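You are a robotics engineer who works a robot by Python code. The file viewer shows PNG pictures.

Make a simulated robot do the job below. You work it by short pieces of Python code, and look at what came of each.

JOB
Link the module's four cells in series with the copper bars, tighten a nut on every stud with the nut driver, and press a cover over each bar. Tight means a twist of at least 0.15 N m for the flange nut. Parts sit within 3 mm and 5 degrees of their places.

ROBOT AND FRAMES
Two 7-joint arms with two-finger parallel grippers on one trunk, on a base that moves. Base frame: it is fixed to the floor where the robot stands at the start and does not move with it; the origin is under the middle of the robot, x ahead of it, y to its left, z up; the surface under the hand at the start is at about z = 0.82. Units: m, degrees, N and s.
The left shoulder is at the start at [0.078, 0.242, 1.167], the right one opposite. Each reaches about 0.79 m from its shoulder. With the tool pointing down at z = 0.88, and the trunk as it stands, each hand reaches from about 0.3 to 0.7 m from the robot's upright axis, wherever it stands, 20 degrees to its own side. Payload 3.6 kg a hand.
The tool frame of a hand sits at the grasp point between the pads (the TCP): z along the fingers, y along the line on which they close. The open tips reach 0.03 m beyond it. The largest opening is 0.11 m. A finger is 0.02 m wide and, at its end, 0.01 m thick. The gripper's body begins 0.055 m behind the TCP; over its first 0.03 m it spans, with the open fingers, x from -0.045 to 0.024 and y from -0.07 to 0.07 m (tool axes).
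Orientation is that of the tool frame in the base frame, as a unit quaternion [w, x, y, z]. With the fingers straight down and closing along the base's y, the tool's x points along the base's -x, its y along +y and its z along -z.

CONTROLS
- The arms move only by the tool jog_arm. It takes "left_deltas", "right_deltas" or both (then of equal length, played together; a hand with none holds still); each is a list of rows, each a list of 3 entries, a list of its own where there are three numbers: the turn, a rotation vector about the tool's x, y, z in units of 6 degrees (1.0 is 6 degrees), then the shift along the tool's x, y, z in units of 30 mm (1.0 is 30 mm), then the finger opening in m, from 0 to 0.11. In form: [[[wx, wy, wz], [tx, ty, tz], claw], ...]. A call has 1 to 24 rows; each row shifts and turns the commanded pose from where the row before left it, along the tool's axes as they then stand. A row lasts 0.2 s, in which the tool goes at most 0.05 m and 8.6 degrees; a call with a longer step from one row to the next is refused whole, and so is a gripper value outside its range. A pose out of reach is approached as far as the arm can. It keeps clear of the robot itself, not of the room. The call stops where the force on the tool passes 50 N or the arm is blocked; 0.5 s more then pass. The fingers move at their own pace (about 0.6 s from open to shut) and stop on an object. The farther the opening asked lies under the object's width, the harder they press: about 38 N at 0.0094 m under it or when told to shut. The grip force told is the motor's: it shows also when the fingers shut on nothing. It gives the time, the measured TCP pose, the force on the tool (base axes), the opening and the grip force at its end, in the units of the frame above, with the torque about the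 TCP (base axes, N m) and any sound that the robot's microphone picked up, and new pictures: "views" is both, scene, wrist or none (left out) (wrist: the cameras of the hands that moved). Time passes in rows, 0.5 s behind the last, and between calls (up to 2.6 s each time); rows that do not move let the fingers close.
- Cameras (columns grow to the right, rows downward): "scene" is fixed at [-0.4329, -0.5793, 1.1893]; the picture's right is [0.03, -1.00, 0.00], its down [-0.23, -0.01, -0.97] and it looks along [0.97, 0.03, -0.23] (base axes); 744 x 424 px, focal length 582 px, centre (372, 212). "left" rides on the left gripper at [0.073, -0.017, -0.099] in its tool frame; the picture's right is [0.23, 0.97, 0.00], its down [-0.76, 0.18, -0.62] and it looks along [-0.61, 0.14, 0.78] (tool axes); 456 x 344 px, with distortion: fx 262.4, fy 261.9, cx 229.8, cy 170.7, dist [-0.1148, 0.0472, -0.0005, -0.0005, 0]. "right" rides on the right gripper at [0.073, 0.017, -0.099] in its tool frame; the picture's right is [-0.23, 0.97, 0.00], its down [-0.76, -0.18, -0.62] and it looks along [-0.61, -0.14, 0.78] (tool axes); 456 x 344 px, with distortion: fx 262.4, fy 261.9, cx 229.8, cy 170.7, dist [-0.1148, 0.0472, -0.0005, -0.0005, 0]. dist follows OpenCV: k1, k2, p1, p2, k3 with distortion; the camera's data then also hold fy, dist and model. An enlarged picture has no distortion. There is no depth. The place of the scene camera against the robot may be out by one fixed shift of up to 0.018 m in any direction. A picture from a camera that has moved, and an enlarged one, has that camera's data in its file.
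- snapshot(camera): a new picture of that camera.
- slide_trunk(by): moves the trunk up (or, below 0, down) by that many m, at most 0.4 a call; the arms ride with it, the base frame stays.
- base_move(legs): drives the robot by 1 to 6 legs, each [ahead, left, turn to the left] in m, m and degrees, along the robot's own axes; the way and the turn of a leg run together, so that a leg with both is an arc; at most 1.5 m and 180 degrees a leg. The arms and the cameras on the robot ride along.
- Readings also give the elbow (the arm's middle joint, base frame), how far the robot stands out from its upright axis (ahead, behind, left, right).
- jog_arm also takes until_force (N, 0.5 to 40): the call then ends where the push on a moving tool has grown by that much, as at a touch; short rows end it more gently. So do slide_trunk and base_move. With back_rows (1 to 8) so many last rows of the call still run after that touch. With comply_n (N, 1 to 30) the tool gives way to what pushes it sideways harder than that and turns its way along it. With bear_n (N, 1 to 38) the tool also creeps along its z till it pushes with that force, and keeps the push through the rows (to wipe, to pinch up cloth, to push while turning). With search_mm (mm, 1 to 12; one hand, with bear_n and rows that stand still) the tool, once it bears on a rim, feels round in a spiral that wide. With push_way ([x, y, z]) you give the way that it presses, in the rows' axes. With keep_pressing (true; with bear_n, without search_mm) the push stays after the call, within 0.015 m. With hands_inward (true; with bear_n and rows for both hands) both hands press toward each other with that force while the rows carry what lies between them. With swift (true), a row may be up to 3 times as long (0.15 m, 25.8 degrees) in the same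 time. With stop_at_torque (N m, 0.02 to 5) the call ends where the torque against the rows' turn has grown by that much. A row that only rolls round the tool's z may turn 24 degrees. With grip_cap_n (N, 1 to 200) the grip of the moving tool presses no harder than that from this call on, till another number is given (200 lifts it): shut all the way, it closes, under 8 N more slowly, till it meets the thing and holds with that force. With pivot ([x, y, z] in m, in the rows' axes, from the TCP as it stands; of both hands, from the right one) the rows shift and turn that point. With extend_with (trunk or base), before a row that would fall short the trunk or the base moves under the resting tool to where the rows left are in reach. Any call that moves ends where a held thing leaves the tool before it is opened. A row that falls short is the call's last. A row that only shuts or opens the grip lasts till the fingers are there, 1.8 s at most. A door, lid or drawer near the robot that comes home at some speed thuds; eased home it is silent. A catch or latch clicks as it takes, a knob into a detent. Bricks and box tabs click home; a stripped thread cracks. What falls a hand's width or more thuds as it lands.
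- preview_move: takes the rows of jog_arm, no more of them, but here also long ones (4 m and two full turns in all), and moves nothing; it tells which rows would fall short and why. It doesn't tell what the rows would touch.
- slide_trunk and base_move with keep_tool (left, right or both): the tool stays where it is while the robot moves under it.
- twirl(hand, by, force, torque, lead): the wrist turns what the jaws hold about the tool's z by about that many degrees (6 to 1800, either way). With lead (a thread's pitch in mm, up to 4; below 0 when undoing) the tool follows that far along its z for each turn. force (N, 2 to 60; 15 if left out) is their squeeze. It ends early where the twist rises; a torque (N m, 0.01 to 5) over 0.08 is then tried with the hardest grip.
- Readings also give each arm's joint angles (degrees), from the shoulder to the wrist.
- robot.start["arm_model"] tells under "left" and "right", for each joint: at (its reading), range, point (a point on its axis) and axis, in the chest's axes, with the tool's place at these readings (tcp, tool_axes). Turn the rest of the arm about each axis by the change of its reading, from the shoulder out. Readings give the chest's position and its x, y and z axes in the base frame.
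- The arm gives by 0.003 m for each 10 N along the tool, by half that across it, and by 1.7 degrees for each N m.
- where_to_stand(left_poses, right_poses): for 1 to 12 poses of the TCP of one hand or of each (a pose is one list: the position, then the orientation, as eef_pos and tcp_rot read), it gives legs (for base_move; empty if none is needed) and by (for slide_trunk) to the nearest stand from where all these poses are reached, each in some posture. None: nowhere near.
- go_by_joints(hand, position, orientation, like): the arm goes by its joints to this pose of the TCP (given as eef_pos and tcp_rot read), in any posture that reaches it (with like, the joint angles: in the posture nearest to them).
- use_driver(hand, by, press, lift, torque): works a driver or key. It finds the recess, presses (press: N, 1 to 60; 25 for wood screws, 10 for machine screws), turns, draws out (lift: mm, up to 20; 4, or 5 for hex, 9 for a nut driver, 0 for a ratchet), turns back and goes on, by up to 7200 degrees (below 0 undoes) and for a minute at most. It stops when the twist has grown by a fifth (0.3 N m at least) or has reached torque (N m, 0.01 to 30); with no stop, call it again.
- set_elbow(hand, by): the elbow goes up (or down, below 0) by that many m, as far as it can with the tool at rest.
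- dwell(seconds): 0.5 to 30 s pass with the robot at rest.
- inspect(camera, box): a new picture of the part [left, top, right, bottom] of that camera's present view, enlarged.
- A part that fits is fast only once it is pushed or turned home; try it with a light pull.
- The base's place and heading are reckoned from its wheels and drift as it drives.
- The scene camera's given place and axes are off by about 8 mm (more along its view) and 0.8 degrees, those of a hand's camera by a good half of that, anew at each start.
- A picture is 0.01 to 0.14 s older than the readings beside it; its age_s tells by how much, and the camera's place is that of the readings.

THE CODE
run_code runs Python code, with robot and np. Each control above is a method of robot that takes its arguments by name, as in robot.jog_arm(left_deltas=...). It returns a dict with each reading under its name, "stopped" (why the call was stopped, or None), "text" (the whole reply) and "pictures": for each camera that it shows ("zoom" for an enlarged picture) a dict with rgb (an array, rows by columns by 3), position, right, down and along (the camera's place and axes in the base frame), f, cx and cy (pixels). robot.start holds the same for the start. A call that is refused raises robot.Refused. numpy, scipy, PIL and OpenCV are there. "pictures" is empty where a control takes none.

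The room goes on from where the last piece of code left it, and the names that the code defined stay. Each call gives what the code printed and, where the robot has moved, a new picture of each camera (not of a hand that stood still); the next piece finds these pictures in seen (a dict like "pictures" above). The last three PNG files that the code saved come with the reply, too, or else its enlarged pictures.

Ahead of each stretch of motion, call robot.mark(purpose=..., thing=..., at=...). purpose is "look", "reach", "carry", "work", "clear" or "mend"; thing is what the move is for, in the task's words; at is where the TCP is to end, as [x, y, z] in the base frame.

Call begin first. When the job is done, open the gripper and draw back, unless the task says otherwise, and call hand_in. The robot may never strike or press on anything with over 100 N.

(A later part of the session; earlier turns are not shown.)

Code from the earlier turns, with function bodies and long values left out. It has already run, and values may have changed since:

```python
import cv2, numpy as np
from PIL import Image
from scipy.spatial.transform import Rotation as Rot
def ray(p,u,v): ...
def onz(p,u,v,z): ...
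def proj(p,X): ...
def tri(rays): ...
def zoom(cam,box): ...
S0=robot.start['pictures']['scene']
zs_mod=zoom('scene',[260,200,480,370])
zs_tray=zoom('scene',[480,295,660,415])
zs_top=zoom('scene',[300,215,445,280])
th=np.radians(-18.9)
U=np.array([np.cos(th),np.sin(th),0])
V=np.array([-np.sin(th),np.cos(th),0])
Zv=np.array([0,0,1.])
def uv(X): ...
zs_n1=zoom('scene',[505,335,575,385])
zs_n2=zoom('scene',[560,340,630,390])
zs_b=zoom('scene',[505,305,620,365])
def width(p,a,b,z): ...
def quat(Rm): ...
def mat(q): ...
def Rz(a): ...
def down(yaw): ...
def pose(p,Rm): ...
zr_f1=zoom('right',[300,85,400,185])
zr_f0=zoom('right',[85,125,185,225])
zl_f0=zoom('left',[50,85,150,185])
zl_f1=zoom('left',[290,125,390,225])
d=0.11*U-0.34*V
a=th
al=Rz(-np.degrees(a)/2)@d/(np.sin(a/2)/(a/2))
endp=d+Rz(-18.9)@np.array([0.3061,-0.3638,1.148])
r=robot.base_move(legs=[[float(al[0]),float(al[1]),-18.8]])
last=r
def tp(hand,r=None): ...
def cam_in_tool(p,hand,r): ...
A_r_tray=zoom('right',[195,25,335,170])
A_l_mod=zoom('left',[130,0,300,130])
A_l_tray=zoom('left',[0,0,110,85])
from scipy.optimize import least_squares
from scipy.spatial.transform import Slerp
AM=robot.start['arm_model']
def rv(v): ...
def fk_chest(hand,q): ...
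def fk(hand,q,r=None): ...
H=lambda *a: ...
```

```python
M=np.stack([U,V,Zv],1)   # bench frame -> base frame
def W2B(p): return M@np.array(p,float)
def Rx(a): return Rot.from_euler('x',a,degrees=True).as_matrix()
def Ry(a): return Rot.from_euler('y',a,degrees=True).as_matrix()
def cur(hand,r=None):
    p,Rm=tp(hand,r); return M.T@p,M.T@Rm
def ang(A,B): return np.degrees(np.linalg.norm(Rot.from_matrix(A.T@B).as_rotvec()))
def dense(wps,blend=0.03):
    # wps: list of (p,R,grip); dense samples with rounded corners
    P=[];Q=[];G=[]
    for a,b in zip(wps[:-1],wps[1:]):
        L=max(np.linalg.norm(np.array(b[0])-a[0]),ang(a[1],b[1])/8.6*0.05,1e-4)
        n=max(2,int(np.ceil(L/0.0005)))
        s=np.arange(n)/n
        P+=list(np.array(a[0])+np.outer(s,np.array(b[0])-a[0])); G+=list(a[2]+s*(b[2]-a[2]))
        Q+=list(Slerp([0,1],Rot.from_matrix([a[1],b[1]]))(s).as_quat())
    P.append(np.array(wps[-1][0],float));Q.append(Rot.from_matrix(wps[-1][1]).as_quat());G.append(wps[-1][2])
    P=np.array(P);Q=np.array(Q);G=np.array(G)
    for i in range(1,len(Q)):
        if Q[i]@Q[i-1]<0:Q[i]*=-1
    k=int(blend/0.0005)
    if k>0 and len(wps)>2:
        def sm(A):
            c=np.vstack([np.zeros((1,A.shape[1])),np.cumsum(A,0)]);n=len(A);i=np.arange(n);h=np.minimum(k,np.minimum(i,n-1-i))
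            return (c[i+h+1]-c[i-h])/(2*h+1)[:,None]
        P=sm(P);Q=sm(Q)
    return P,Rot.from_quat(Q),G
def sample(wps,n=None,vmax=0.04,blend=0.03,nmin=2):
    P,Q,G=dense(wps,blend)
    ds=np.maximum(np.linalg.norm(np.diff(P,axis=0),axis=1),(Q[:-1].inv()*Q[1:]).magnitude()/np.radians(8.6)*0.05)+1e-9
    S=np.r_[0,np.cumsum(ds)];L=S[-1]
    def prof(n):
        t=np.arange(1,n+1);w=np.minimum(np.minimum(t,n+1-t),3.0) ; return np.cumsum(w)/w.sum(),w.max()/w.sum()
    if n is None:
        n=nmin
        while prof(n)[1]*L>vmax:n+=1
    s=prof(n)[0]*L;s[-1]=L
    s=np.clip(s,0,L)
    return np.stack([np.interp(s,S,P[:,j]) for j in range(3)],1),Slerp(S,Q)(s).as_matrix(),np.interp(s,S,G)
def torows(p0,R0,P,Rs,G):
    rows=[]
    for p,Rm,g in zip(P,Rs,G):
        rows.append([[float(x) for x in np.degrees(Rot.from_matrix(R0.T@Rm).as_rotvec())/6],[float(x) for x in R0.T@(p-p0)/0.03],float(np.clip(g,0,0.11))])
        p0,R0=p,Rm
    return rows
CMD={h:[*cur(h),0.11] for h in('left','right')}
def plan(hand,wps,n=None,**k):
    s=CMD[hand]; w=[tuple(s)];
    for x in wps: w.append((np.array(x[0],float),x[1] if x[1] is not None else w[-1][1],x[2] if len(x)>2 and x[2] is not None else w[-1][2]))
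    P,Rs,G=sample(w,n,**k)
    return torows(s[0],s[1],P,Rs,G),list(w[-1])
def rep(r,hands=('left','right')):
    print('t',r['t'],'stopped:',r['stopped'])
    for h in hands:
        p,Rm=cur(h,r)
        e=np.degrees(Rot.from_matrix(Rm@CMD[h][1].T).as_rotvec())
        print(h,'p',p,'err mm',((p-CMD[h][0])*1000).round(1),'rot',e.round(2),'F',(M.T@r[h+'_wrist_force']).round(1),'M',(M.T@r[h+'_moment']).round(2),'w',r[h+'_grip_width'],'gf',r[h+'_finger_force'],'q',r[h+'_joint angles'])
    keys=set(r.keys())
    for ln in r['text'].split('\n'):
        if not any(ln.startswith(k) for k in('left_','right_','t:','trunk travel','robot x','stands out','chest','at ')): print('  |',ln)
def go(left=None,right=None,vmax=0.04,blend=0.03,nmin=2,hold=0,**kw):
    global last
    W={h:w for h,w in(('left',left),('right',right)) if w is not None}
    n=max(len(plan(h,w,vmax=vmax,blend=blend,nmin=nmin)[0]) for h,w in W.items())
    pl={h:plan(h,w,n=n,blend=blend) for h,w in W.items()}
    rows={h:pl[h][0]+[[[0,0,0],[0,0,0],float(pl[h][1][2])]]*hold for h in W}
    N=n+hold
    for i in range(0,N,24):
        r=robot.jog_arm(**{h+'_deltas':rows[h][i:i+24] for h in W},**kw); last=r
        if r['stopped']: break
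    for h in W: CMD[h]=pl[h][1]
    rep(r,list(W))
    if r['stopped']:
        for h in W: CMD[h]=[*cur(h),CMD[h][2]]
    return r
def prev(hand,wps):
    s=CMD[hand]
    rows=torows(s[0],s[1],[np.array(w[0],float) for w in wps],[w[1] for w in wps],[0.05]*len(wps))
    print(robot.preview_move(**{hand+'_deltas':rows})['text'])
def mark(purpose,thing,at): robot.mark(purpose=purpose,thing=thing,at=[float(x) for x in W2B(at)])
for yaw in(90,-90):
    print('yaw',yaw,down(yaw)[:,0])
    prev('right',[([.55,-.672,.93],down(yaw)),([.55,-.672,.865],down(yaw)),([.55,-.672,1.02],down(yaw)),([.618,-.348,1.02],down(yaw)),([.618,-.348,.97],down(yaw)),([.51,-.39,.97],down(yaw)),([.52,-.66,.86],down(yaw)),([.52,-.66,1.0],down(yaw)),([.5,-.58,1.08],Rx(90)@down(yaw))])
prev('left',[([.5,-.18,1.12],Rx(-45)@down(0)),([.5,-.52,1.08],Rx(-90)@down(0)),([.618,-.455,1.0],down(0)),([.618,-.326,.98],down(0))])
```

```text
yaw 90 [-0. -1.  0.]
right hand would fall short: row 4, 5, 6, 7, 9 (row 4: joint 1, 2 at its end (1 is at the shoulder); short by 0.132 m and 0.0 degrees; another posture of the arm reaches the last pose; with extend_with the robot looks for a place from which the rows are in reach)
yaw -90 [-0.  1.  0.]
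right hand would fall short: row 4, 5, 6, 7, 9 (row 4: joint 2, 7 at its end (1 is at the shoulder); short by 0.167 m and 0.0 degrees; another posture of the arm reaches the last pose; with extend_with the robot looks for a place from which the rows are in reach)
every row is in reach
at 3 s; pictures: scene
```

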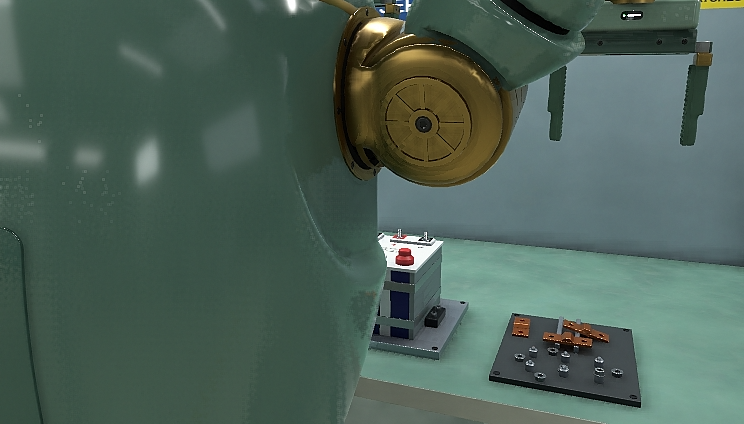

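```python
def _prep(hand):
    m=AM[hand]; ax=np.array(m['axis']); ax/=np.linalg.norm(ax,axis=1)[:,None]
    return ax,np.array(m['point']),np.array(m['at']),np.array(m['tcp']),np.array(m['tool_axes']).T,np.array(m['range'])
PR={h:_prep(h) for h in AM if h in('left','right')}
def _rod(a,t):
    K=np.array([[0,-a[2],a[1]],[a[2],0,-a[0]],[-a[1],a[0],0]]);return np.eye(3)+np.sin(t)*K+(1-np.cos(t))*K@K
def fkj(hand,q,chest=None):
    ax,pt,at,tcp,Rt,rg=PR[hand]
    if chest is None: chest=(M.T@np.array(last['chest position']),M.T@np.array(last['chest axes']).T)
    t,Q=chest[0].copy(),chest[1].copy();A=[];P=[]
    for j in range(7):
        A.append(Q@ax[j]);P.append(t+Q@pt[j])
        Rj=_rod(ax[j],np.radians(q[j]-at[j])); t=t+Q@(pt[j]-Rj@pt[j]);Q=Q@Rj
    p=t+Q@tcp;A=np.array(A);P=np.array(P)
    return p,Q@Rt,np.vstack([np.cross(A,p-P).T,A.T]),P
def ik(hand,p,Rm,q,it=60,null=0.05,chest=None):
    rg=PR[hand][5];q=np.array(q,float);mid=rg.mean(1);half=(rg[:,1]-rg[:,0])/2
    for i in range(it):
        pp,RR,J,P=fkj(hand,q,chest)
        e=np.r_[p-pp,0.3*Rot.from_matrix(Rm@RR.T).as_rotvec()];J=J.copy();J[3:]*=0.3
        Ji=J.T@np.linalg.inv(J@J.T+1e-5*np.eye(6))
        dq=Ji@e
        if i<it-4: dq+=(np.eye(7)-Ji@J)@(-null*((q-mid)/half)**5*4)
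        n=np.abs(dq).max()
        if n>0.3:dq*=0.3/n
        q=np.clip(q+np.degrees(dq),rg[:,0],rg[:,1])
    return q,np.linalg.norm(e),P
def margin(hand,q): rg=PR[hand][5];return np.minimum(q-rg[:,0],rg[:,1]-q)
def track(hand,q,wps,chest=None):
    out=[];worst=0;mm=999
    for a,b in zip(wps[:-1],wps[1:]):
        P,Rs,G=sample([(np.array(a[0],float),a[1],0),(np.array(b[0],float),b[1],0)],vmax=0.05)
        for p,Rm in zip(P,Rs):
            q,e,PP=ik(hand,p,Rm,q,it=10,chest=chest);worst=max(worst,e);mm=min(mm,margin(hand,q).min())
        out.append((q.round(0),PP[3].round(2)))
    return worst,mm,out
def families(hand,p,Rm,n=60,chest=None):
    rg=PR[hand][5];rng=np.random.default_rng(0);F=[]
    for i in range(n):
        q,e,P=ik(hand,np.array(p,float),Rm,rng.uniform(rg[:,0],rg[:,1]),it=120,chest=chest)
        if e<1e-3 and all(np.abs(q-f[0]).max()>15 for f in F):F.append((q,P[3]))
    return F
for yaw in(90,-90):
    wps=[([.55,-.672,.93],down(yaw)),([.55,-.672,1.02],down(yaw)),([.618,-.348,1.0],down(yaw)),([.51,-.39,.97],down(yaw)),([.45,-.65,.86],down(yaw)),([.49,-.73,.86],down(yaw)),([.52,-.66,1.0],down(yaw)),([.5,-.58,1.08],Rx(90)@down(yaw))]
    for q,el in families('right',*wps[0]):
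        w,mm,out=track('right',q,wps)
        print(yaw,q.round(0),el.round(2),'err %.4f margin %.0f'%(w,mm))
        if w<0.003:
            for o in (out[1],out[-1]):print('      ',*o)
```

```text
90 [-41. 130.  27. 113. -93.  64. 116.] [ 0.36 -0.81  1.28] err 0.1904 margin 0
90 [  97.   66.  -96.  113. -125.  100.  105.] [ 0.33 -0.86  1.16] err 0.0000 margin 12
       [ 109.    9.  -99.   81. -111.  101.  128.] [ 0.49 -0.61  1.21]
       [ 66.  82. -70. 113. -23.  71.  58.] [ 0.24 -0.89  1.14]
90 [  85.   66.  -82.  113.  117. -107.  -11.] [ 0.33 -0.86  1.13] err 0.0885 margin 0
90 [-43. 127.  31. 113. 120. -67. -28.] [ 0.35 -0.82  1.27] err 0.2705 margin 0
90 [  53.   58.  -40.  113. -158.  134.   82.] [ 0.32 -0.84  1.05] err 0.0000 margin 12
       [ 108.   10.  -99.   81. -112.  102.  128.] [ 0.49 -0.61  1.21]
       [ 66.  82. -70. 113. -23.  71.  58.] [ 0.24 -0.89  1.14]
-90 [-41. 130.  27. 113. -93.  63. -64.] [ 0.36 -0.81  1.28] err 0.1909 margin 0
-90 [  99.   66.  -98.  113. -124.   98.  -74.] [ 0.33 -0.86  1.16] err 0.0000 margin 12
       [ 111.    9. -102.   81. -107.   98.  -51.] [ 0.49 -0.6   1.22]
       [  64.   82.  -68.  113.  -23.   71. -122.] [ 0.24 -0.89  1.14]
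-90 [ 103.   66. -104.  113.  117.  -96.  165.] [ 0.33 -0.86  1.17] err 0.1543 margin 0
-90 [-38. 133.  22. 113. 124. -59. 147.] [ 0.36 -0.8   1.3 ] err 0.2711 margin 0
at 3 s; pictures: none, as the robot has not moved
```

```python
q0=np.array(last['right_joint angles'])
for yaw,seed in((90,[97,66,-96,113,-125,100,105]),(-90,[99,66,-98,113,-124,98,-74])):
  for z in(1.0,1.08):
    q1,e,P=ik('right',np.array([.55,-.675,z]),down(yaw),seed,it=100)
    print(yaw,z,q1.round(0),e)
    for s in np.linspace(0,1,11):
        p,Rm,J,P=fkj('right',q0+s*(q1-q0))
        print('   ',p.round(2),Rm[:,2].round(2),'wrist',P[5].round(2),'elb',P[3].round(2))
```

```text
90 1.0 [ 109.   67.  -97.  113. -121.  109.  100.] 3.601510067288706e-16
    [ 0.41 -0.71  1.15] [-0. -0. -1.] wrist [ 0.41 -0.71  1.34] elb [ 0.14 -0.77  1.41]
    [ 0.47 -0.77  1.16] [ 0.41 -0.09 -0.91] wrist [ 0.39 -0.75  1.33] elb [ 0.11 -0.81  1.37]
    [ 0.53 -0.81  1.18] [ 0.74 -0.12 -0.66] wrist [ 0.39 -0.79  1.31] elb [ 0.1  -0.83  1.33]
    [ 0.57 -0.82  1.22] [ 0.94 -0.03 -0.35] wrist [ 0.39 -0.81  1.28] elb [ 0.1  -0.86  1.29]
    [ 0.59 -0.79  1.24] [ 0.98  0.18 -0.07] wrist [ 0.4  -0.83  1.25] elb [ 0.12 -0.88  1.25]
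    [ 0.59 -0.73  1.24] [0.87 0.48 0.07] wrist [ 0.42 -0.82  1.22] elb [ 0.14 -0.89  1.21]
    [ 0.57 -0.67  1.21] [0.64 0.76 0.01] wrist [ 0.45 -0.81  1.2 ] elb [ 0.17 -0.89  1.19]
    [ 0.55 -0.61  1.14] [ 0.36  0.9  -0.24] wrist [ 0.48 -0.79  1.19] elb [ 0.21 -0.89  1.17]
    [ 0.53 -0.6   1.07] [ 0.11  0.8  -0.58] wrist [ 0.51 -0.75  1.18] elb [ 0.25 -0.89  1.16]
    [ 0.53 -0.63  1.02] [-0.01  0.47 -0.88] wrist [ 0.53 -0.71  1.18] elb [ 0.29 -0.87  1.17]
    [ 0.55 -0.67  1.  ] [ 0. -0. -1.] wrist [ 0.55 -0.67  1.19] elb [ 0.33 -0.86  1.19]
90 1.08 [ 123.   65. -100.  110. -118.  120.   93.] 4.285104483685845e-16
    [ 0.41 -0.71  1.15] [-0. -0. -1.] wrist [ 0.41 -0.71  1.34] elb [ 0.14 -0.77  1.41]
    [ 0.48 -0.77  1.16] [ 0.45 -0.07 -0.89] wrist [ 0.39 -0.75  1.33] elb [ 0.11 -0.81  1.37]
    [ 0.53 -0.81  1.2 ] [ 0.79 -0.09 -0.61] wrist [ 0.38 -0.79  1.32] elb [ 0.1  -0.84  1.33]
    [ 0.57 -0.82  1.25] [ 0.97  0.   -0.26] wrist [ 0.38 -0.82  1.29] elb [ 0.1  -0.86  1.28]
    [ 0.58 -0.79  1.28] [0.97 0.22 0.05] wrist [ 0.4  -0.83  1.27] elb [ 0.11 -0.88  1.24]
    [ 0.58 -0.73  1.28] [0.82 0.53 0.2 ] wrist [ 0.42 -0.83  1.25] elb [ 0.14 -0.89  1.2 ]
    [ 0.56 -0.66  1.26] [0.57 0.82 0.12] wrist [ 0.45 -0.81  1.23] elb [ 0.18 -0.89  1.18]
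    [ 0.53 -0.61  1.2 ] [ 0.28  0.94 -0.17] wrist [ 0.48 -0.79  1.23] elb [ 0.22 -0.89  1.17]
    [ 0.52 -0.6   1.13] [ 0.07  0.82 -0.56] wrist [ 0.51 -0.75  1.24] elb [ 0.26 -0.88  1.18]
    [ 0.53 -0.63  1.08] [-0.02  0.47 -0.88] wrist [ 0.53 -0.72  1.25] elb [ 0.3  -0.87  1.2 ]
    [ 0.55 -0.68  1.08] [ 0. -0. -1.] wrist [ 0.55 -0.67  1.27] elb [ 0.33 -0.85  1.23]
-90 1.0 [ 110.   67.  -99.  113. -120.  109.  -80.] 3.3145481528658687e-16
    [ 0.41 -0.71  1.15] [-0. -0. -1.] wrist [ 0.41 -0.71  1.34] elb [ 0.14 -0.77  1.41]
    [ 0.47 -0.77  1.16] [ 0.41 -0.09 -0.91] wrist [ 0.39 -0.75  1.33] elb [ 0.11 -0.81  1.37]
    [ 0.53 -0.81  1.18] [ 0.74 -0.12 -0.66] wrist [ 0.39 -0.79  1.31] elb [ 0.1  -0.83  1.33]
    [ 0.57 -0.82  1.21] [ 0.94 -0.04 -0.35] wrist [ 0.39 -0.81  1.28] elb [ 0.1  -0.86  1.29]
    [ 0.59 -0.79  1.24] [ 0.98  0.18 -0.07] wrist [ 0.4  -0.83  1.25] elb [ 0.11 -0.88  1.25]
    [ 0.59 -0.73  1.24] [0.88 0.47 0.07] wrist [ 0.42 -0.82  1.22] elb [ 0.14 -0.89  1.21]
    [ 0.57 -0.67  1.2 ] [0.65 0.76 0.02] wrist [ 0.45 -0.81  1.2 ] elb [ 0.17 -0.89  1.19]
    [ 0.55 -0.61  1.14] [ 0.36  0.9  -0.23] wrist [ 0.48 -0.79  1.19] elb [ 0.21 -0.89  1.17]
    [ 0.53 -0.6   1.07] [ 0.12  0.81 -0.58] wrist [ 0.51 -0.75  1.18] elb [ 0.25 -0.89  1.16]
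    [ 0.53 -0.62  1.02] [-0.01  0.47 -0.88] wrist [ 0.53 -0.71  1.18] elb [ 0.29 -0.87  1.17]
    [ 0.55 -0.68  1.  ] [-0. -0. -1.] wrist [ 0.55 -0.67  1.19] elb [ 0.33 -0.86  1.19]
-90 1.08 [ 124.   65. -101.  110. -117.  120.  -87.] 4.826807271335517e-16
    [ 0.41 -0.71  1.15] [-0. -0. -1.] wrist [ 0.41 -0.71  1.34] elb [ 0.14 -0.77  1.41]
    [ 0.48 -0.77  1.16] [ 0.45 -0.07 -0.89] wrist [ 0.39 -0.75  1.33] elb [ 0.11 -0.81  1.37]
    [ 0.53 -0.81  1.2 ] [ 0.79 -0.09 -0.61] wrist [ 0.38 -0.79  1.32] elb [ 0.09 -0.84  1.33]
    [ 0.57 -0.82  1.24] [ 0.97 -0.   -0.26] wrist [ 0.38 -0.82  1.29] elb [ 0.1  -0.86  1.28]
    [ 0.58 -0.79  1.28] [0.97 0.22 0.05] wrist [ 0.4  -0.83  1.27] elb [ 0.11 -0.88  1.24]
    [ 0.58 -0.73  1.28] [0.83 0.53 0.2 ] wrist [ 0.42 -0.83  1.25] elb [ 0.14 -0.89  1.2 ]
    [ 0.56 -0.66  1.26] [0.57 0.81 0.12] wrist [ 0.45 -0.81  1.23] elb [ 0.18 -0.89  1.18]
    [ 0.54 -0.61  1.2 ] [ 0.29  0.94 -0.17] wrist [ 0.48 -0.79  1.23] elb [ 0.22 -0.89  1.17]
    [ 0.52 -0.6   1.13] [ 0.07  0.83 -0.56] wrist [ 0.51 -0.75  1.24] elb [ 0.26 -0.88  1.18]
    [ 0.53 -0.63  1.08] [-0.02  0.47 -0.88] wrist [ 0.53 -0.71  1.25] elb [ 0.3  -0.87  1.2 ]
    [ 0.55 -0.67  1.08] [-0. -0. -1.] wrist [ 0.55 -0.67  1.27] elb [ 0.33 -0.85  1.23]
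at 3 s; pictures: none, as the robot has not moved
```

```python
tgt=np.array([.55,-.672,.97]);Rt=down(90)
q1,e,P=ik('right',tgt,Rt,[97,66,-96,113,-125,100,105],it=100)
mark('reach','first copper bar',[.55,-.672,.865])
r=robot.go_by_joints(hand='right',position=[float(x) for x in W2B(tgt)],orientation=[float(x) for x in quat(M@Rt)],like=[float(x) for x in q1]); last=r
CMD['right']=[tgt,Rt,0.11]; rep(r)
B_r=robot.snapshot(camera='right')['pictures']['right']; rB=r
```

```text
t 8.6 stopped: None
left p [ 0.519  -0.3662  1.2172] err mm [ 0.5 -0.5  0.6] rot [ 0.09  0.13 -0.  ] F [-0.8  0.2 -0.2] M [0.03 0.   0.02] w 0.11 gf 0.0 q [137.3, 6.8, -93.4, 83.2, -92.2, 117.7, -142.4]
right p [ 0.5508 -0.6718  0.9702] err mm [0.8 0.2 0.2] rot [ 0.09 -0.07 -0.06] F [ 0.8 -0.6 -0.1] M [-0.    0.01  0.  ] w 0.11 gf 0.0 q [98.7, 66.9, -91.0, 113.4, -125.1, 107.4, 101.7]
at 9 s; pictures: scene, right
```

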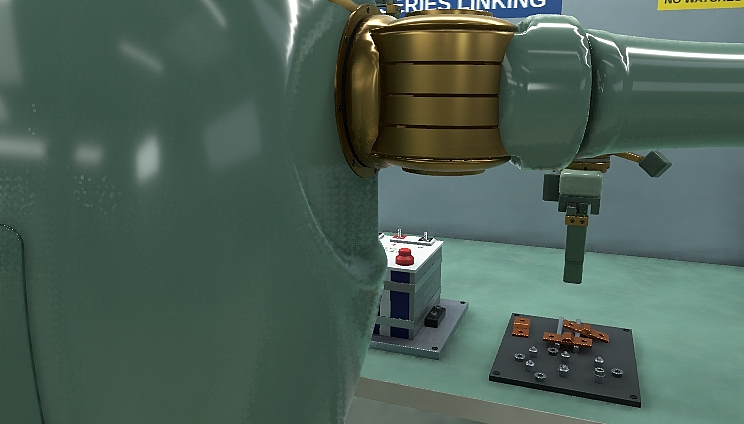

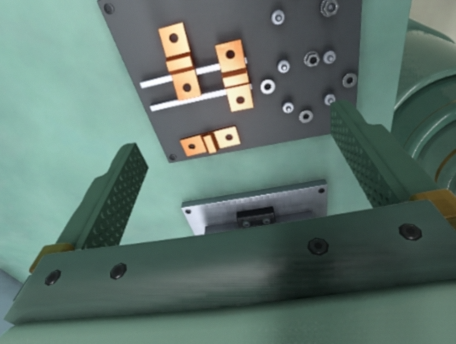

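```python
def save(z,name,s=2,pts=None,gam=1.0):
    im=z['rgb'] if isinstance(z,dict) else z
    if gam!=1: im=(255*(im/255.)**gam).astype(np.uint8)
    im=cv2.resize(np.ascontiguousarray(im),None,fx=s,fy=s,interpolation=cv2.INTER_CUBIC)
    if pts is not None:
        for u,v in np.atleast_2d(pts):
            if np.isfinite(u) and abs(u)<5000 and abs(v)<5000: cv2.circle(im,(int(round((u+.5)*s-.5)),int(round((v+.5)*s-.5))),1,(0,255,0),-1)
    Image.fromarray(im).save(name+'.png')
B_r1=zoom('right',[135,10,275,165]); B_r2=zoom('right',[245,0,375,135]); B_s=zoom('scene',[520,140,680,300])
save(B_r1,'a');save(B_r2,'b');save(B_s,'c',s=1.5)
for z in(B_r1,B_r2,B_s):print({k:v for k,v in z.items() if k!='rgb'})
```

```text
{'position': array([ 0.2622, -0.8786,  1.0679]), 'right': array([-0.8471,  0.5315, -0.0035]), 'down': array([0.413 , 0.6624, 0.625 ]), 'along': array([ 0.3345,  0.528 , -0.7806]), 'f': 556.9, 'cx': 283.5, 'cy': 358.9, 'age_s': 0.033}
{'position': array([ 0.2622, -0.8786,  1.0679]), 'right': array([-0.8471,  0.5315, -0.0035]), 'down': array([0.413 , 0.6624, 0.625 ]), 'along': array([ 0.3345,  0.528 , -0.7806]), 'f': 621.1, 'cx': 26.4, 'cy': 431.7, 'age_s': 0.033}
{'position': array([-0.433 , -0.5793,  1.1893]), 'right': array([ 0.033 , -0.9995,  0.    ]), 'down': array([-0.2263, -0.0075, -0.974 ]), 'along': array([ 0.9735,  0.0321, -0.2265]), 'f': 1543.5, 'cx': -232.2, 'cy': 190.8, 'age_s': 0.084}
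at 9 s; pictures: a.png, b.png, c.png
```

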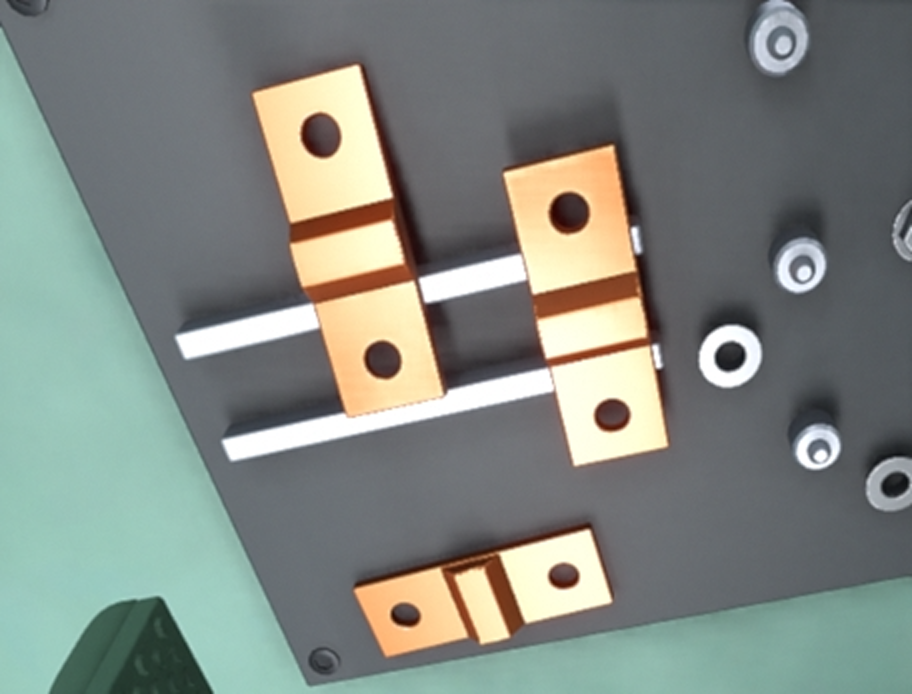

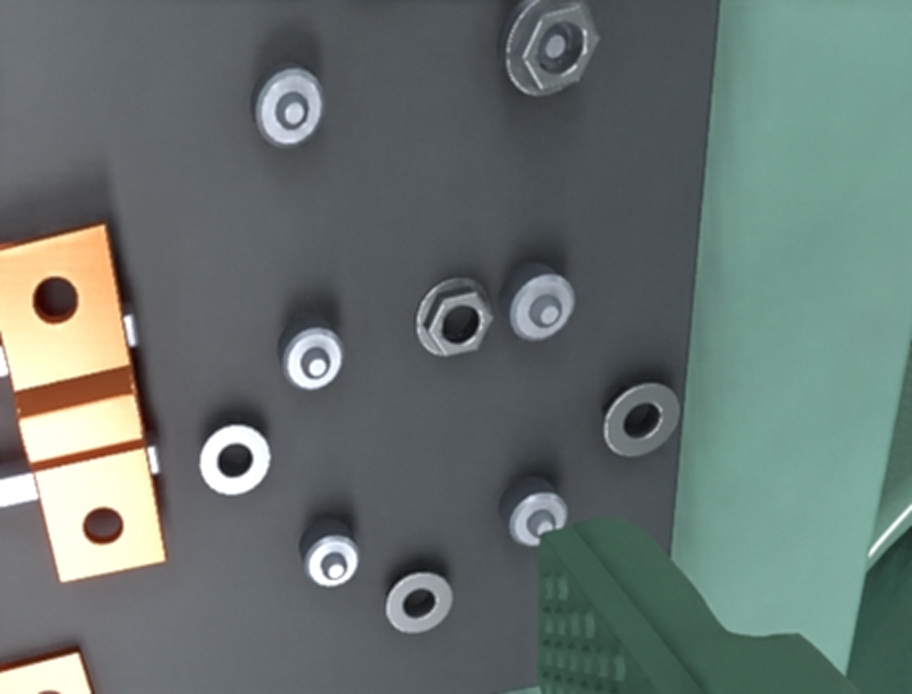

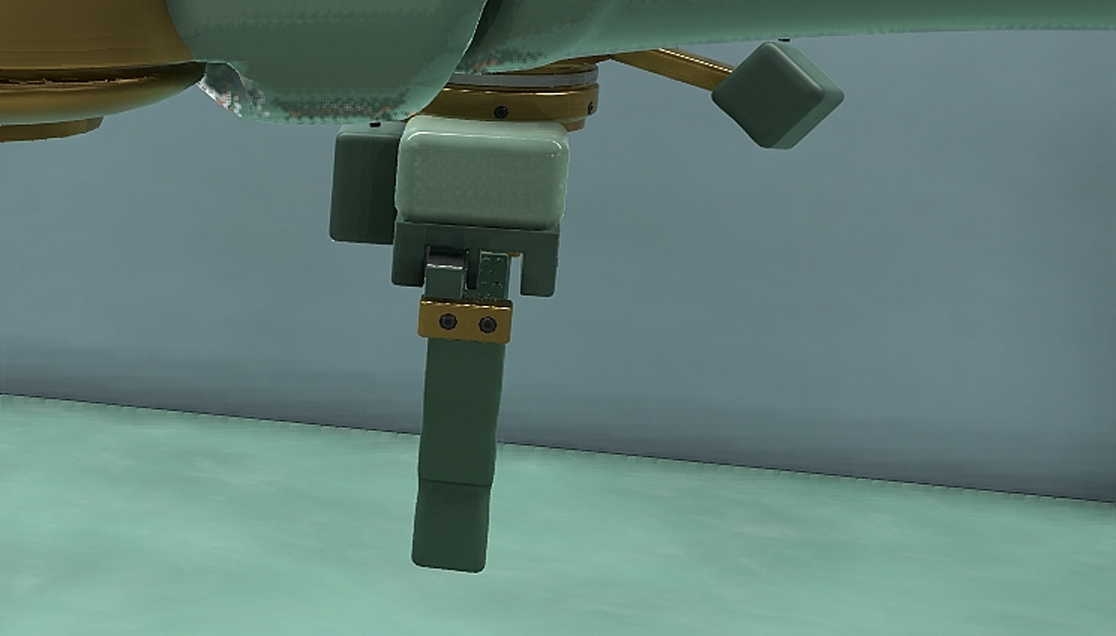

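```python
def nomC(sg):
    al=np.array([-0.6065,sg*0.141,0.7825]);rt=np.array([sg*0.2265,0.974,0]);al/=np.linalg.norm(al);rt-=al*(rt@al);rt/=np.linalg.norm(rt)
    return np.stack([rt,np.cross(al,rt),al],1)
NOM={'left':(np.array([0.073,-0.017,-0.099]),nomC(1)),'right':(np.array([0.073,0.017,-0.099]),nomC(-1))}
SC=(M.T@S0['position'],M.T@np.stack([S0['right'],S0['down'],S0['along']],1))
def orth(A): u,s,vt=np.linalg.svd(A);return u@vt
SC=(SC[0],orth(SC[1]))
def pose_from_cam(z,hand):
    C=orth(M.T@np.stack([z['right'],z['down'],z['along']],1));Rt=C@NOM[hand][1].T
    return M.T@np.array(z['position'])-Rt@NOM[hand][0],Rt
def avgpose(L):
    return np.mean([x[0] for x in L],0),orth(np.mean([x[1] for x in L],0))
POSES={}
rA={'left_eef_pos':[0.3721,-0.514,1.2166],'left_tcp_rot':[0,0.169,0.986,-0.001],'right_eef_pos':[0.1587,-0.8003,1.148],'right_tcp_rot':[0,0.17,0.986,0]}
POSES['Ar']=('right',*avgpose([cur('right',rA),pose_from_cam(A_r_tray,'right')]))
POSES['Al']=('left',*avgpose([cur('left',rA),pose_from_cam(A_l_tray,'left'),cur('left',rB)]))
POSES['Br']=('right',*avgpose([cur('right',rB),pose_from_cam(B_r1,'right'),CMD['right'][:2]]))
for z,h,r_ in((A_r_tray,'right',rA),(A_l_tray,'left',rA),(B_r1,'right',rB)):
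    a=pose_from_cam(z,h);b=cur(h,r_);print((a[0]-b[0])*1000,ang(a[1],b[1]))
OBS=[]  # (pose key or 'scene', intrinsics, point name, u, v, sigma)
def add(key,z,s,d,sig=0.7):
    for n,(u,v) in d.items(): OBS.append((key,(z['f'],z['cx'],z['cy']),n,(u+.5)/s,(v+.5)/s,sig))
add('Ar',A_r_tray,2,{'b1R':(411,459),'b1L':(523,435),'b2R':(373,557),'b2L':(477,550),'b3f':(636,449),'b3b':(648,540),'nA':(499,138),'nB':(600,246),'nC':(499,362),'nD':(271,327),'sFL':(657,87),'sFR':(193,202),'sBR':(316,653),'sBL':(677,585)},0.5)
add('Al',A_l_tray,2,{'b1R':(207,30),'b1L':(429,84),'b2R':(170,237),'b2L':(347,292),'b3f':(681,238),'b3b':(717,443),'sBR':(87,416),'sBL':(786,567)},0.5)
add('Br',B_r1,2,{'b2R':(321,134),'b2L':(382,359),'b1R':(569,212),'b1L':(612,414),'b3b':(405,614),'b3f':(563,575),'nC':(730,355),'sBL':(324,660)},0.5)
add('Br',B_r2,2,{'b1R':(55,299),'b1L':(103,524),'nC':(235,459),'nB':(419,602),'nA':(641,419)},0.5)
add('scene',zs_b,1,{'b1L':(299,219),'b1R':(513,253),'b2L':(427,144),'b2R':(624,214),'b3f':(101,191),'b3b':(112,118),'nB':(96,347),'nC':(309,308),'sBL':(76,81)},1)
add('scene',zs_n1,1,{'nB':(200,178),'nC':(481,126),'nA':(374,341)},1.5); add('scene',zs_n2,1,{'nD':(561,264)},1.5)
add('scene',zs_tray,1,{'sFL':(112,275),'sFR':(596,359),'sBR':(570,124),'sBL':(184,70)},1)
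add('Al',A_l_mod,2,{'F-':(361,140),'F+':(527,182),'B4':(168,510),'B3':(312,539),'B2':(452,569),'B1':(587,597),'p1':(189,205),'p2':(507,281),'p3':(325,451),'p4':(607,512),'mFL':(853,74),'mBL':(691,584),'mBR':(80,454),'tBR':(96,557),'tBL':(637,667),'tFL':(795,140)},0.5)
add('scene',zs_top,1,{'F+':(247,236),'F-':(390,251),'B1':(256,129),'B2':(382,141),'B3':(512,154),'B4':(646,168),'p4':(225,171),'p3':(485,198)},1.5)
add('scene',zs_mod,1,{'mFL':(145,305),'mFR':(533,369),'mBR':(603,256),'tFL':(199,141),'tFR':(485,176),'tBR':(555,103)},1)
# points fixed to a tool: (pose key of the tool, tool coordinates)
add('Ar',zr_f1,1,{('Ar',.01,.055,.03):(155,67),('Ar',-.01,.055,.03):(153,172)},2.5)
add('Ar',zr_f0,1,{('Ar',.01,-.055,.03):(234,62),('Ar',-.01,-.055,.03):(280,148)},2.5)
add('Al',zl_f0,1,{('Al',.01,-.055,.03):(324,52),('Al',-.01,-.055,.03):(327,166)},2.5)
add('Al',zl_f1,1,{('Al',.01,.055,.03):(199,56),('Al',-.01,.055,.03):(148,148)},2.5)
add('scene',B_s,1.5,{('Br',-.01,.064,.03):(411,569),('Br',.01,.064,.03):(486,573)},2)
CAL={'left':np.zeros(6),'right':np.zeros(6),'scene':np.zeros(6)};PTS={};DP={}
def camW(key,cal=None,dp=None):
    cal=cal or CAL;dp=dp if dp is not None else DP
    if key=='scene': return SC[0]+cal['scene'][:3],rv(cal['scene'][3:])@SC[1]
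    h=POSES[key][0];p,Rm=toolW(key,dp)
    return p+Rm@(NOM[h][0]+cal[h][:3]),Rm@rv(cal[h][3:])@NOM[h][1]
def toolW(key,dp=None):
    dp=dp if dp is not None else DP
    h,p,Rm=POSES[key];d=dp.get(key,np.zeros(6));return p+d[:3],rv(d[3:])@Rm
def pj(cam,K,X):
    c=(np.atleast_2d(X)-cam[0])@cam[1];return np.stack([K[1]+K[0]*c[:,0]/c[:,2],K[2]+K[0]*c[:,1]/c[:,2]],1)
def rayW(cam,K,u,v):
    d=cam[1]@np.array([(u-K[1])/K[0],(v-K[2])/K[0],1]);return cam[0],d/np.linalg.norm(d)
def BA(verbose=True,extra=None):
    global CAL,PTS,DP
    names=sorted({o[2] for o in OBS if isinstance(o[2],str) and len({x[0] for x in OBS if x[2]==o[2]})>1})
    keys=sorted({o[0] for o in OBS if o[0]!='scene'}|{o[2][0] for o in OBS if not isinstance(o[2],str)})
    ob=[o for o in OBS if not isinstance(o[2],str) or o[2] in names]
    for n in names:
        if n not in PTS: PTS[n]=tri([rayW(camW(o[0]),o[1],o[3],o[4]) for o in ob if o[2]==n])[0]
    x0=np.r_[CAL['left'],CAL['right'],CAL['scene'],np.concatenate([DP.get(k,np.zeros(6)) for k in keys]),np.concatenate([PTS[n] for n in names])]
    def un(x):
        cal={'left':x[:6],'right':x[6:12],'scene':x[12:18]};dp={k:x[18+6*i:24+6*i] for i,k in enumerate(keys)};o=18+6*len(keys)
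        return cal,dp,{n:x[o+3*i:o+3*i+3] for i,n in enumerate(names)}
    def f(x):
        cal,dp,P=un(x);cams={k:camW(k,cal,dp) for k in keys+['scene']};tl={k:toolW(k,dp) for k in keys};e=[]
        for k,K,n,u,v,s in ob:
            X=P[n] if isinstance(n,str) else tl[n[0]][0]+tl[n[0]][1]@np.array(n[1:])
            e.append((pj(cams[k],K,X)[0]-(u,v))/s)
        for h in('left','right'):e.append(cal[h]/np.r_[[.005]*3,[.009]*3])
        e.append(cal['scene']/np.r_[[.015]*3,[.02]*3])
        for k in keys:e.append(dp[k]/np.r_[[.0004]*3,[.002]*3])
        if extra:e.append(extra(P))
        return np.concatenate(e)
    s=least_squares(f,x0,x_scale=1e-3,loss='soft_l1',f_scale=2)
    CAL,dp,P=un(s.x);DP.update(dp);PTS.update(P)
    if verbose:
        e=f(s.x);print('rms',np.sqrt(np.mean(e[:2*len(ob)]**2)))
        sd=np.sqrt(np.diag(np.linalg.inv(s.jac.T@s.jac)))
        for i,h in enumerate(CAL):print(h,(CAL[h][:3]*1000).round(1),np.degrees(CAL[h][3:]).round(2),'sd',(sd[6*i:6*i+3]*1000).round(1),np.degrees(sd[6*i+3:6*i+6]).round(2))
        for k in keys:print(k,(DP[k][:3]*1000).round(1),np.degrees(DP[k][3:]).round(2))
        for i,o in enumerate(ob):
            if np.abs(e[2*i:2*i+2]).max()>2.2:print('  res',o[0],o[2],(e[2*i:2*i+2]*o[5]).round(1))
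BA()
for n in PTS:print(n,PTS[n])
for a,b in(('b1R','b1L'),('b2R','b2L'),('b3f','b3b'),('F+','F-'),('B1','B2'),('B2','B3'),('B3','B4')):print(a,b,np.linalg.norm(PTS[a]-PTS[b]))
```

```text
[-1.2414 -0.5297  0.7219] 0.15305754565794272
[ 0.9446  0.3449 -0.4002] 0.15265520479066935
[-0.5938 -1.3186 -1.0728] 0.17945233040274844
rms 0.39879934366658204
left [-4.   0.9  7.6] [0.26 0.57 0.34] sd [0.5 0.5 0.5] [0.16 0.19 0.16]
right [ 3.  -0.8  1.1] [ 0.01 -0.03 -0.1 ] sd [0.5 0.6 0.5] [0.16 0.16 0.16]
scene [  1.7  10.7 -13. ] [-0.17 -0.4  -0.31] sd [1.5 2.5 2.9] [0.15 0.22 0.17]
Al [-0.1  0.  -0. ] [-0.01  0.04 -0.01]
Ar [ 0.2  0.1 -0.1] [0.02 0.04 0.02]
Br [-0.1 -0.1  0.2] [ 0.04 -0.05 -0.01]
B1 [ 0.6138 -0.33    0.9395]
B2 [ 0.6136 -0.3717  0.9398]
B3 [ 0.6131 -0.4137  0.94  ]
B4 [ 0.6132 -0.4556  0.9398]
F+ [ 0.5083 -0.3711  0.9388]
F- [ 0.5079 -0.4132  0.9393]
b1L [ 0.5469 -0.6507  0.8409]
b1R [ 0.5467 -0.6925  0.8407]
b2L [ 0.5902 -0.6743  0.8439]
b2R [ 0.5897 -0.7149  0.8346]
b3b [ 0.6091 -0.6064  0.8317]
b3f [ 0.5675 -0.6087  0.8317]
mBR [ 0.6466 -0.5099  0.8317]
mFL [ 0.4748 -0.2755  0.8311]
nA [ 0.4449 -0.6454  0.8338]
nB [ 0.4871 -0.6166  0.8339]
nC [ 0.5201 -0.655   0.834 ]
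nD [ 0.4877 -0.7318  0.8345]
p3 [ 0.589  -0.4135  0.9326]
p4 [ 0.5895 -0.3296  0.9322]
sBL [ 0.6358 -0.5953  0.8285]
sBR [ 0.6348 -0.7487  0.8287]
sFL [ 0.4431 -0.5942  0.8279]
sFR [ 0.442  -0.7476  0.8287]
tBR [ 0.6361 -0.4779  0.9323]
tFL [ 0.486  -0.307   0.9314]
b1R b1L 0.0417698209125995
b2R b2L 0.04171478163976729
b3f b3b 0.041743250977936505
F+ F- 0.0420235287172942
B1 B2 0.04174047847481086
B2 B3 0.04201413122510477
B3 B4 0.0419037773512621
at 9 s; pictures: none, as the robot has not moved
```

```python
c=(PTS['b1L']+PTS['b1R'])/2;dv=PTS['b1L']-PTS['b1R'];yaw=np.degrees(np.arctan2(dv[1],dv[0]));print(c,yaw)
Rb=down(yaw)
mark('reach','first copper bar',[c[0],c[1],.869])
r=go(left=[([.5,-.26,1.19],Rx(-20)@down(0)),([.5,-.18,1.12],Rx(-45)@down(0))],right=[([c[0],c[1],.88],Rb,0.032)],vmax=0.035)
def addpose(key,hand,z=None,r=None):
    L=[cur(hand,r)]
    if z is not None:L.append(pose_from_cam(z,hand))
    POSES[key]=(hand,*avgpose(L));DP.pop(key,None)
C_r=zoom('right',[160,40,300,160]);C_s=zoom('scene',[520,290,630,370]);C_l=zoom('left',[150,30,310,150])
addpose('Cr','right',C_r);addpose('Cl','left',C_l)
def KK(z):return (z['f'],z['cx'],z['cy'])
def toolpts(key,L):p,Rm=toolW(key);return [p+Rm@np.array(x) for x in L]
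w=last['right_grip_width']/2
tips=toolpts('Cr',[(sx*.01,sy*w,.03) for sx in(1,-1) for sy in(1,-1)])
save(C_r,'a',pts=pj(camW('Cr'),KK(C_r),list(PTS.values())+tips)-.5)
save(C_s,'b',s=1.5,pts=pj(camW('scene'),KK(C_s),list(PTS.values())+tips)-.5)
save(C_l,'c',pts=pj(camW('Cl'),KK(C_l),list(PTS.values()))-.5)
```

```text
[ 0.5468 -0.6716  0.8408] 89.72051680850836
t 11.1 stopped: None
left p [ 0.4991 -0.1784  1.1196] err mm [-0.9  1.6 -0.4] rot [ 0.2  -0.07  0.  ] F [-0.9  0.2 -0.4] M [0.01 0.01 0.01] w 0.11 gf 0.1 q [102.2, 68.3, -75.0, 125.7, -77.1, 76.8, -144.6]
right p [ 0.5469 -0.6718  0.8786] err mm [ 0.  -0.2 -1.4] rot [-0.37  0.27  0.37] F [ 0.3  0.5 -0.3] M [0.   0.   0.01] w 0.0321 gf 0.0 q [88.8, 65.2, -95.6, 111.2, -127.7, 93.1, 108.9]
  | left joints allow a turn about the tool's z of: [20.0, -320.0]
  | right joints allow a turn about the tool's z of: [70.0, -290.0]
at 11 s; pictures: scene, right, left, a.png, b.png, c.png
```

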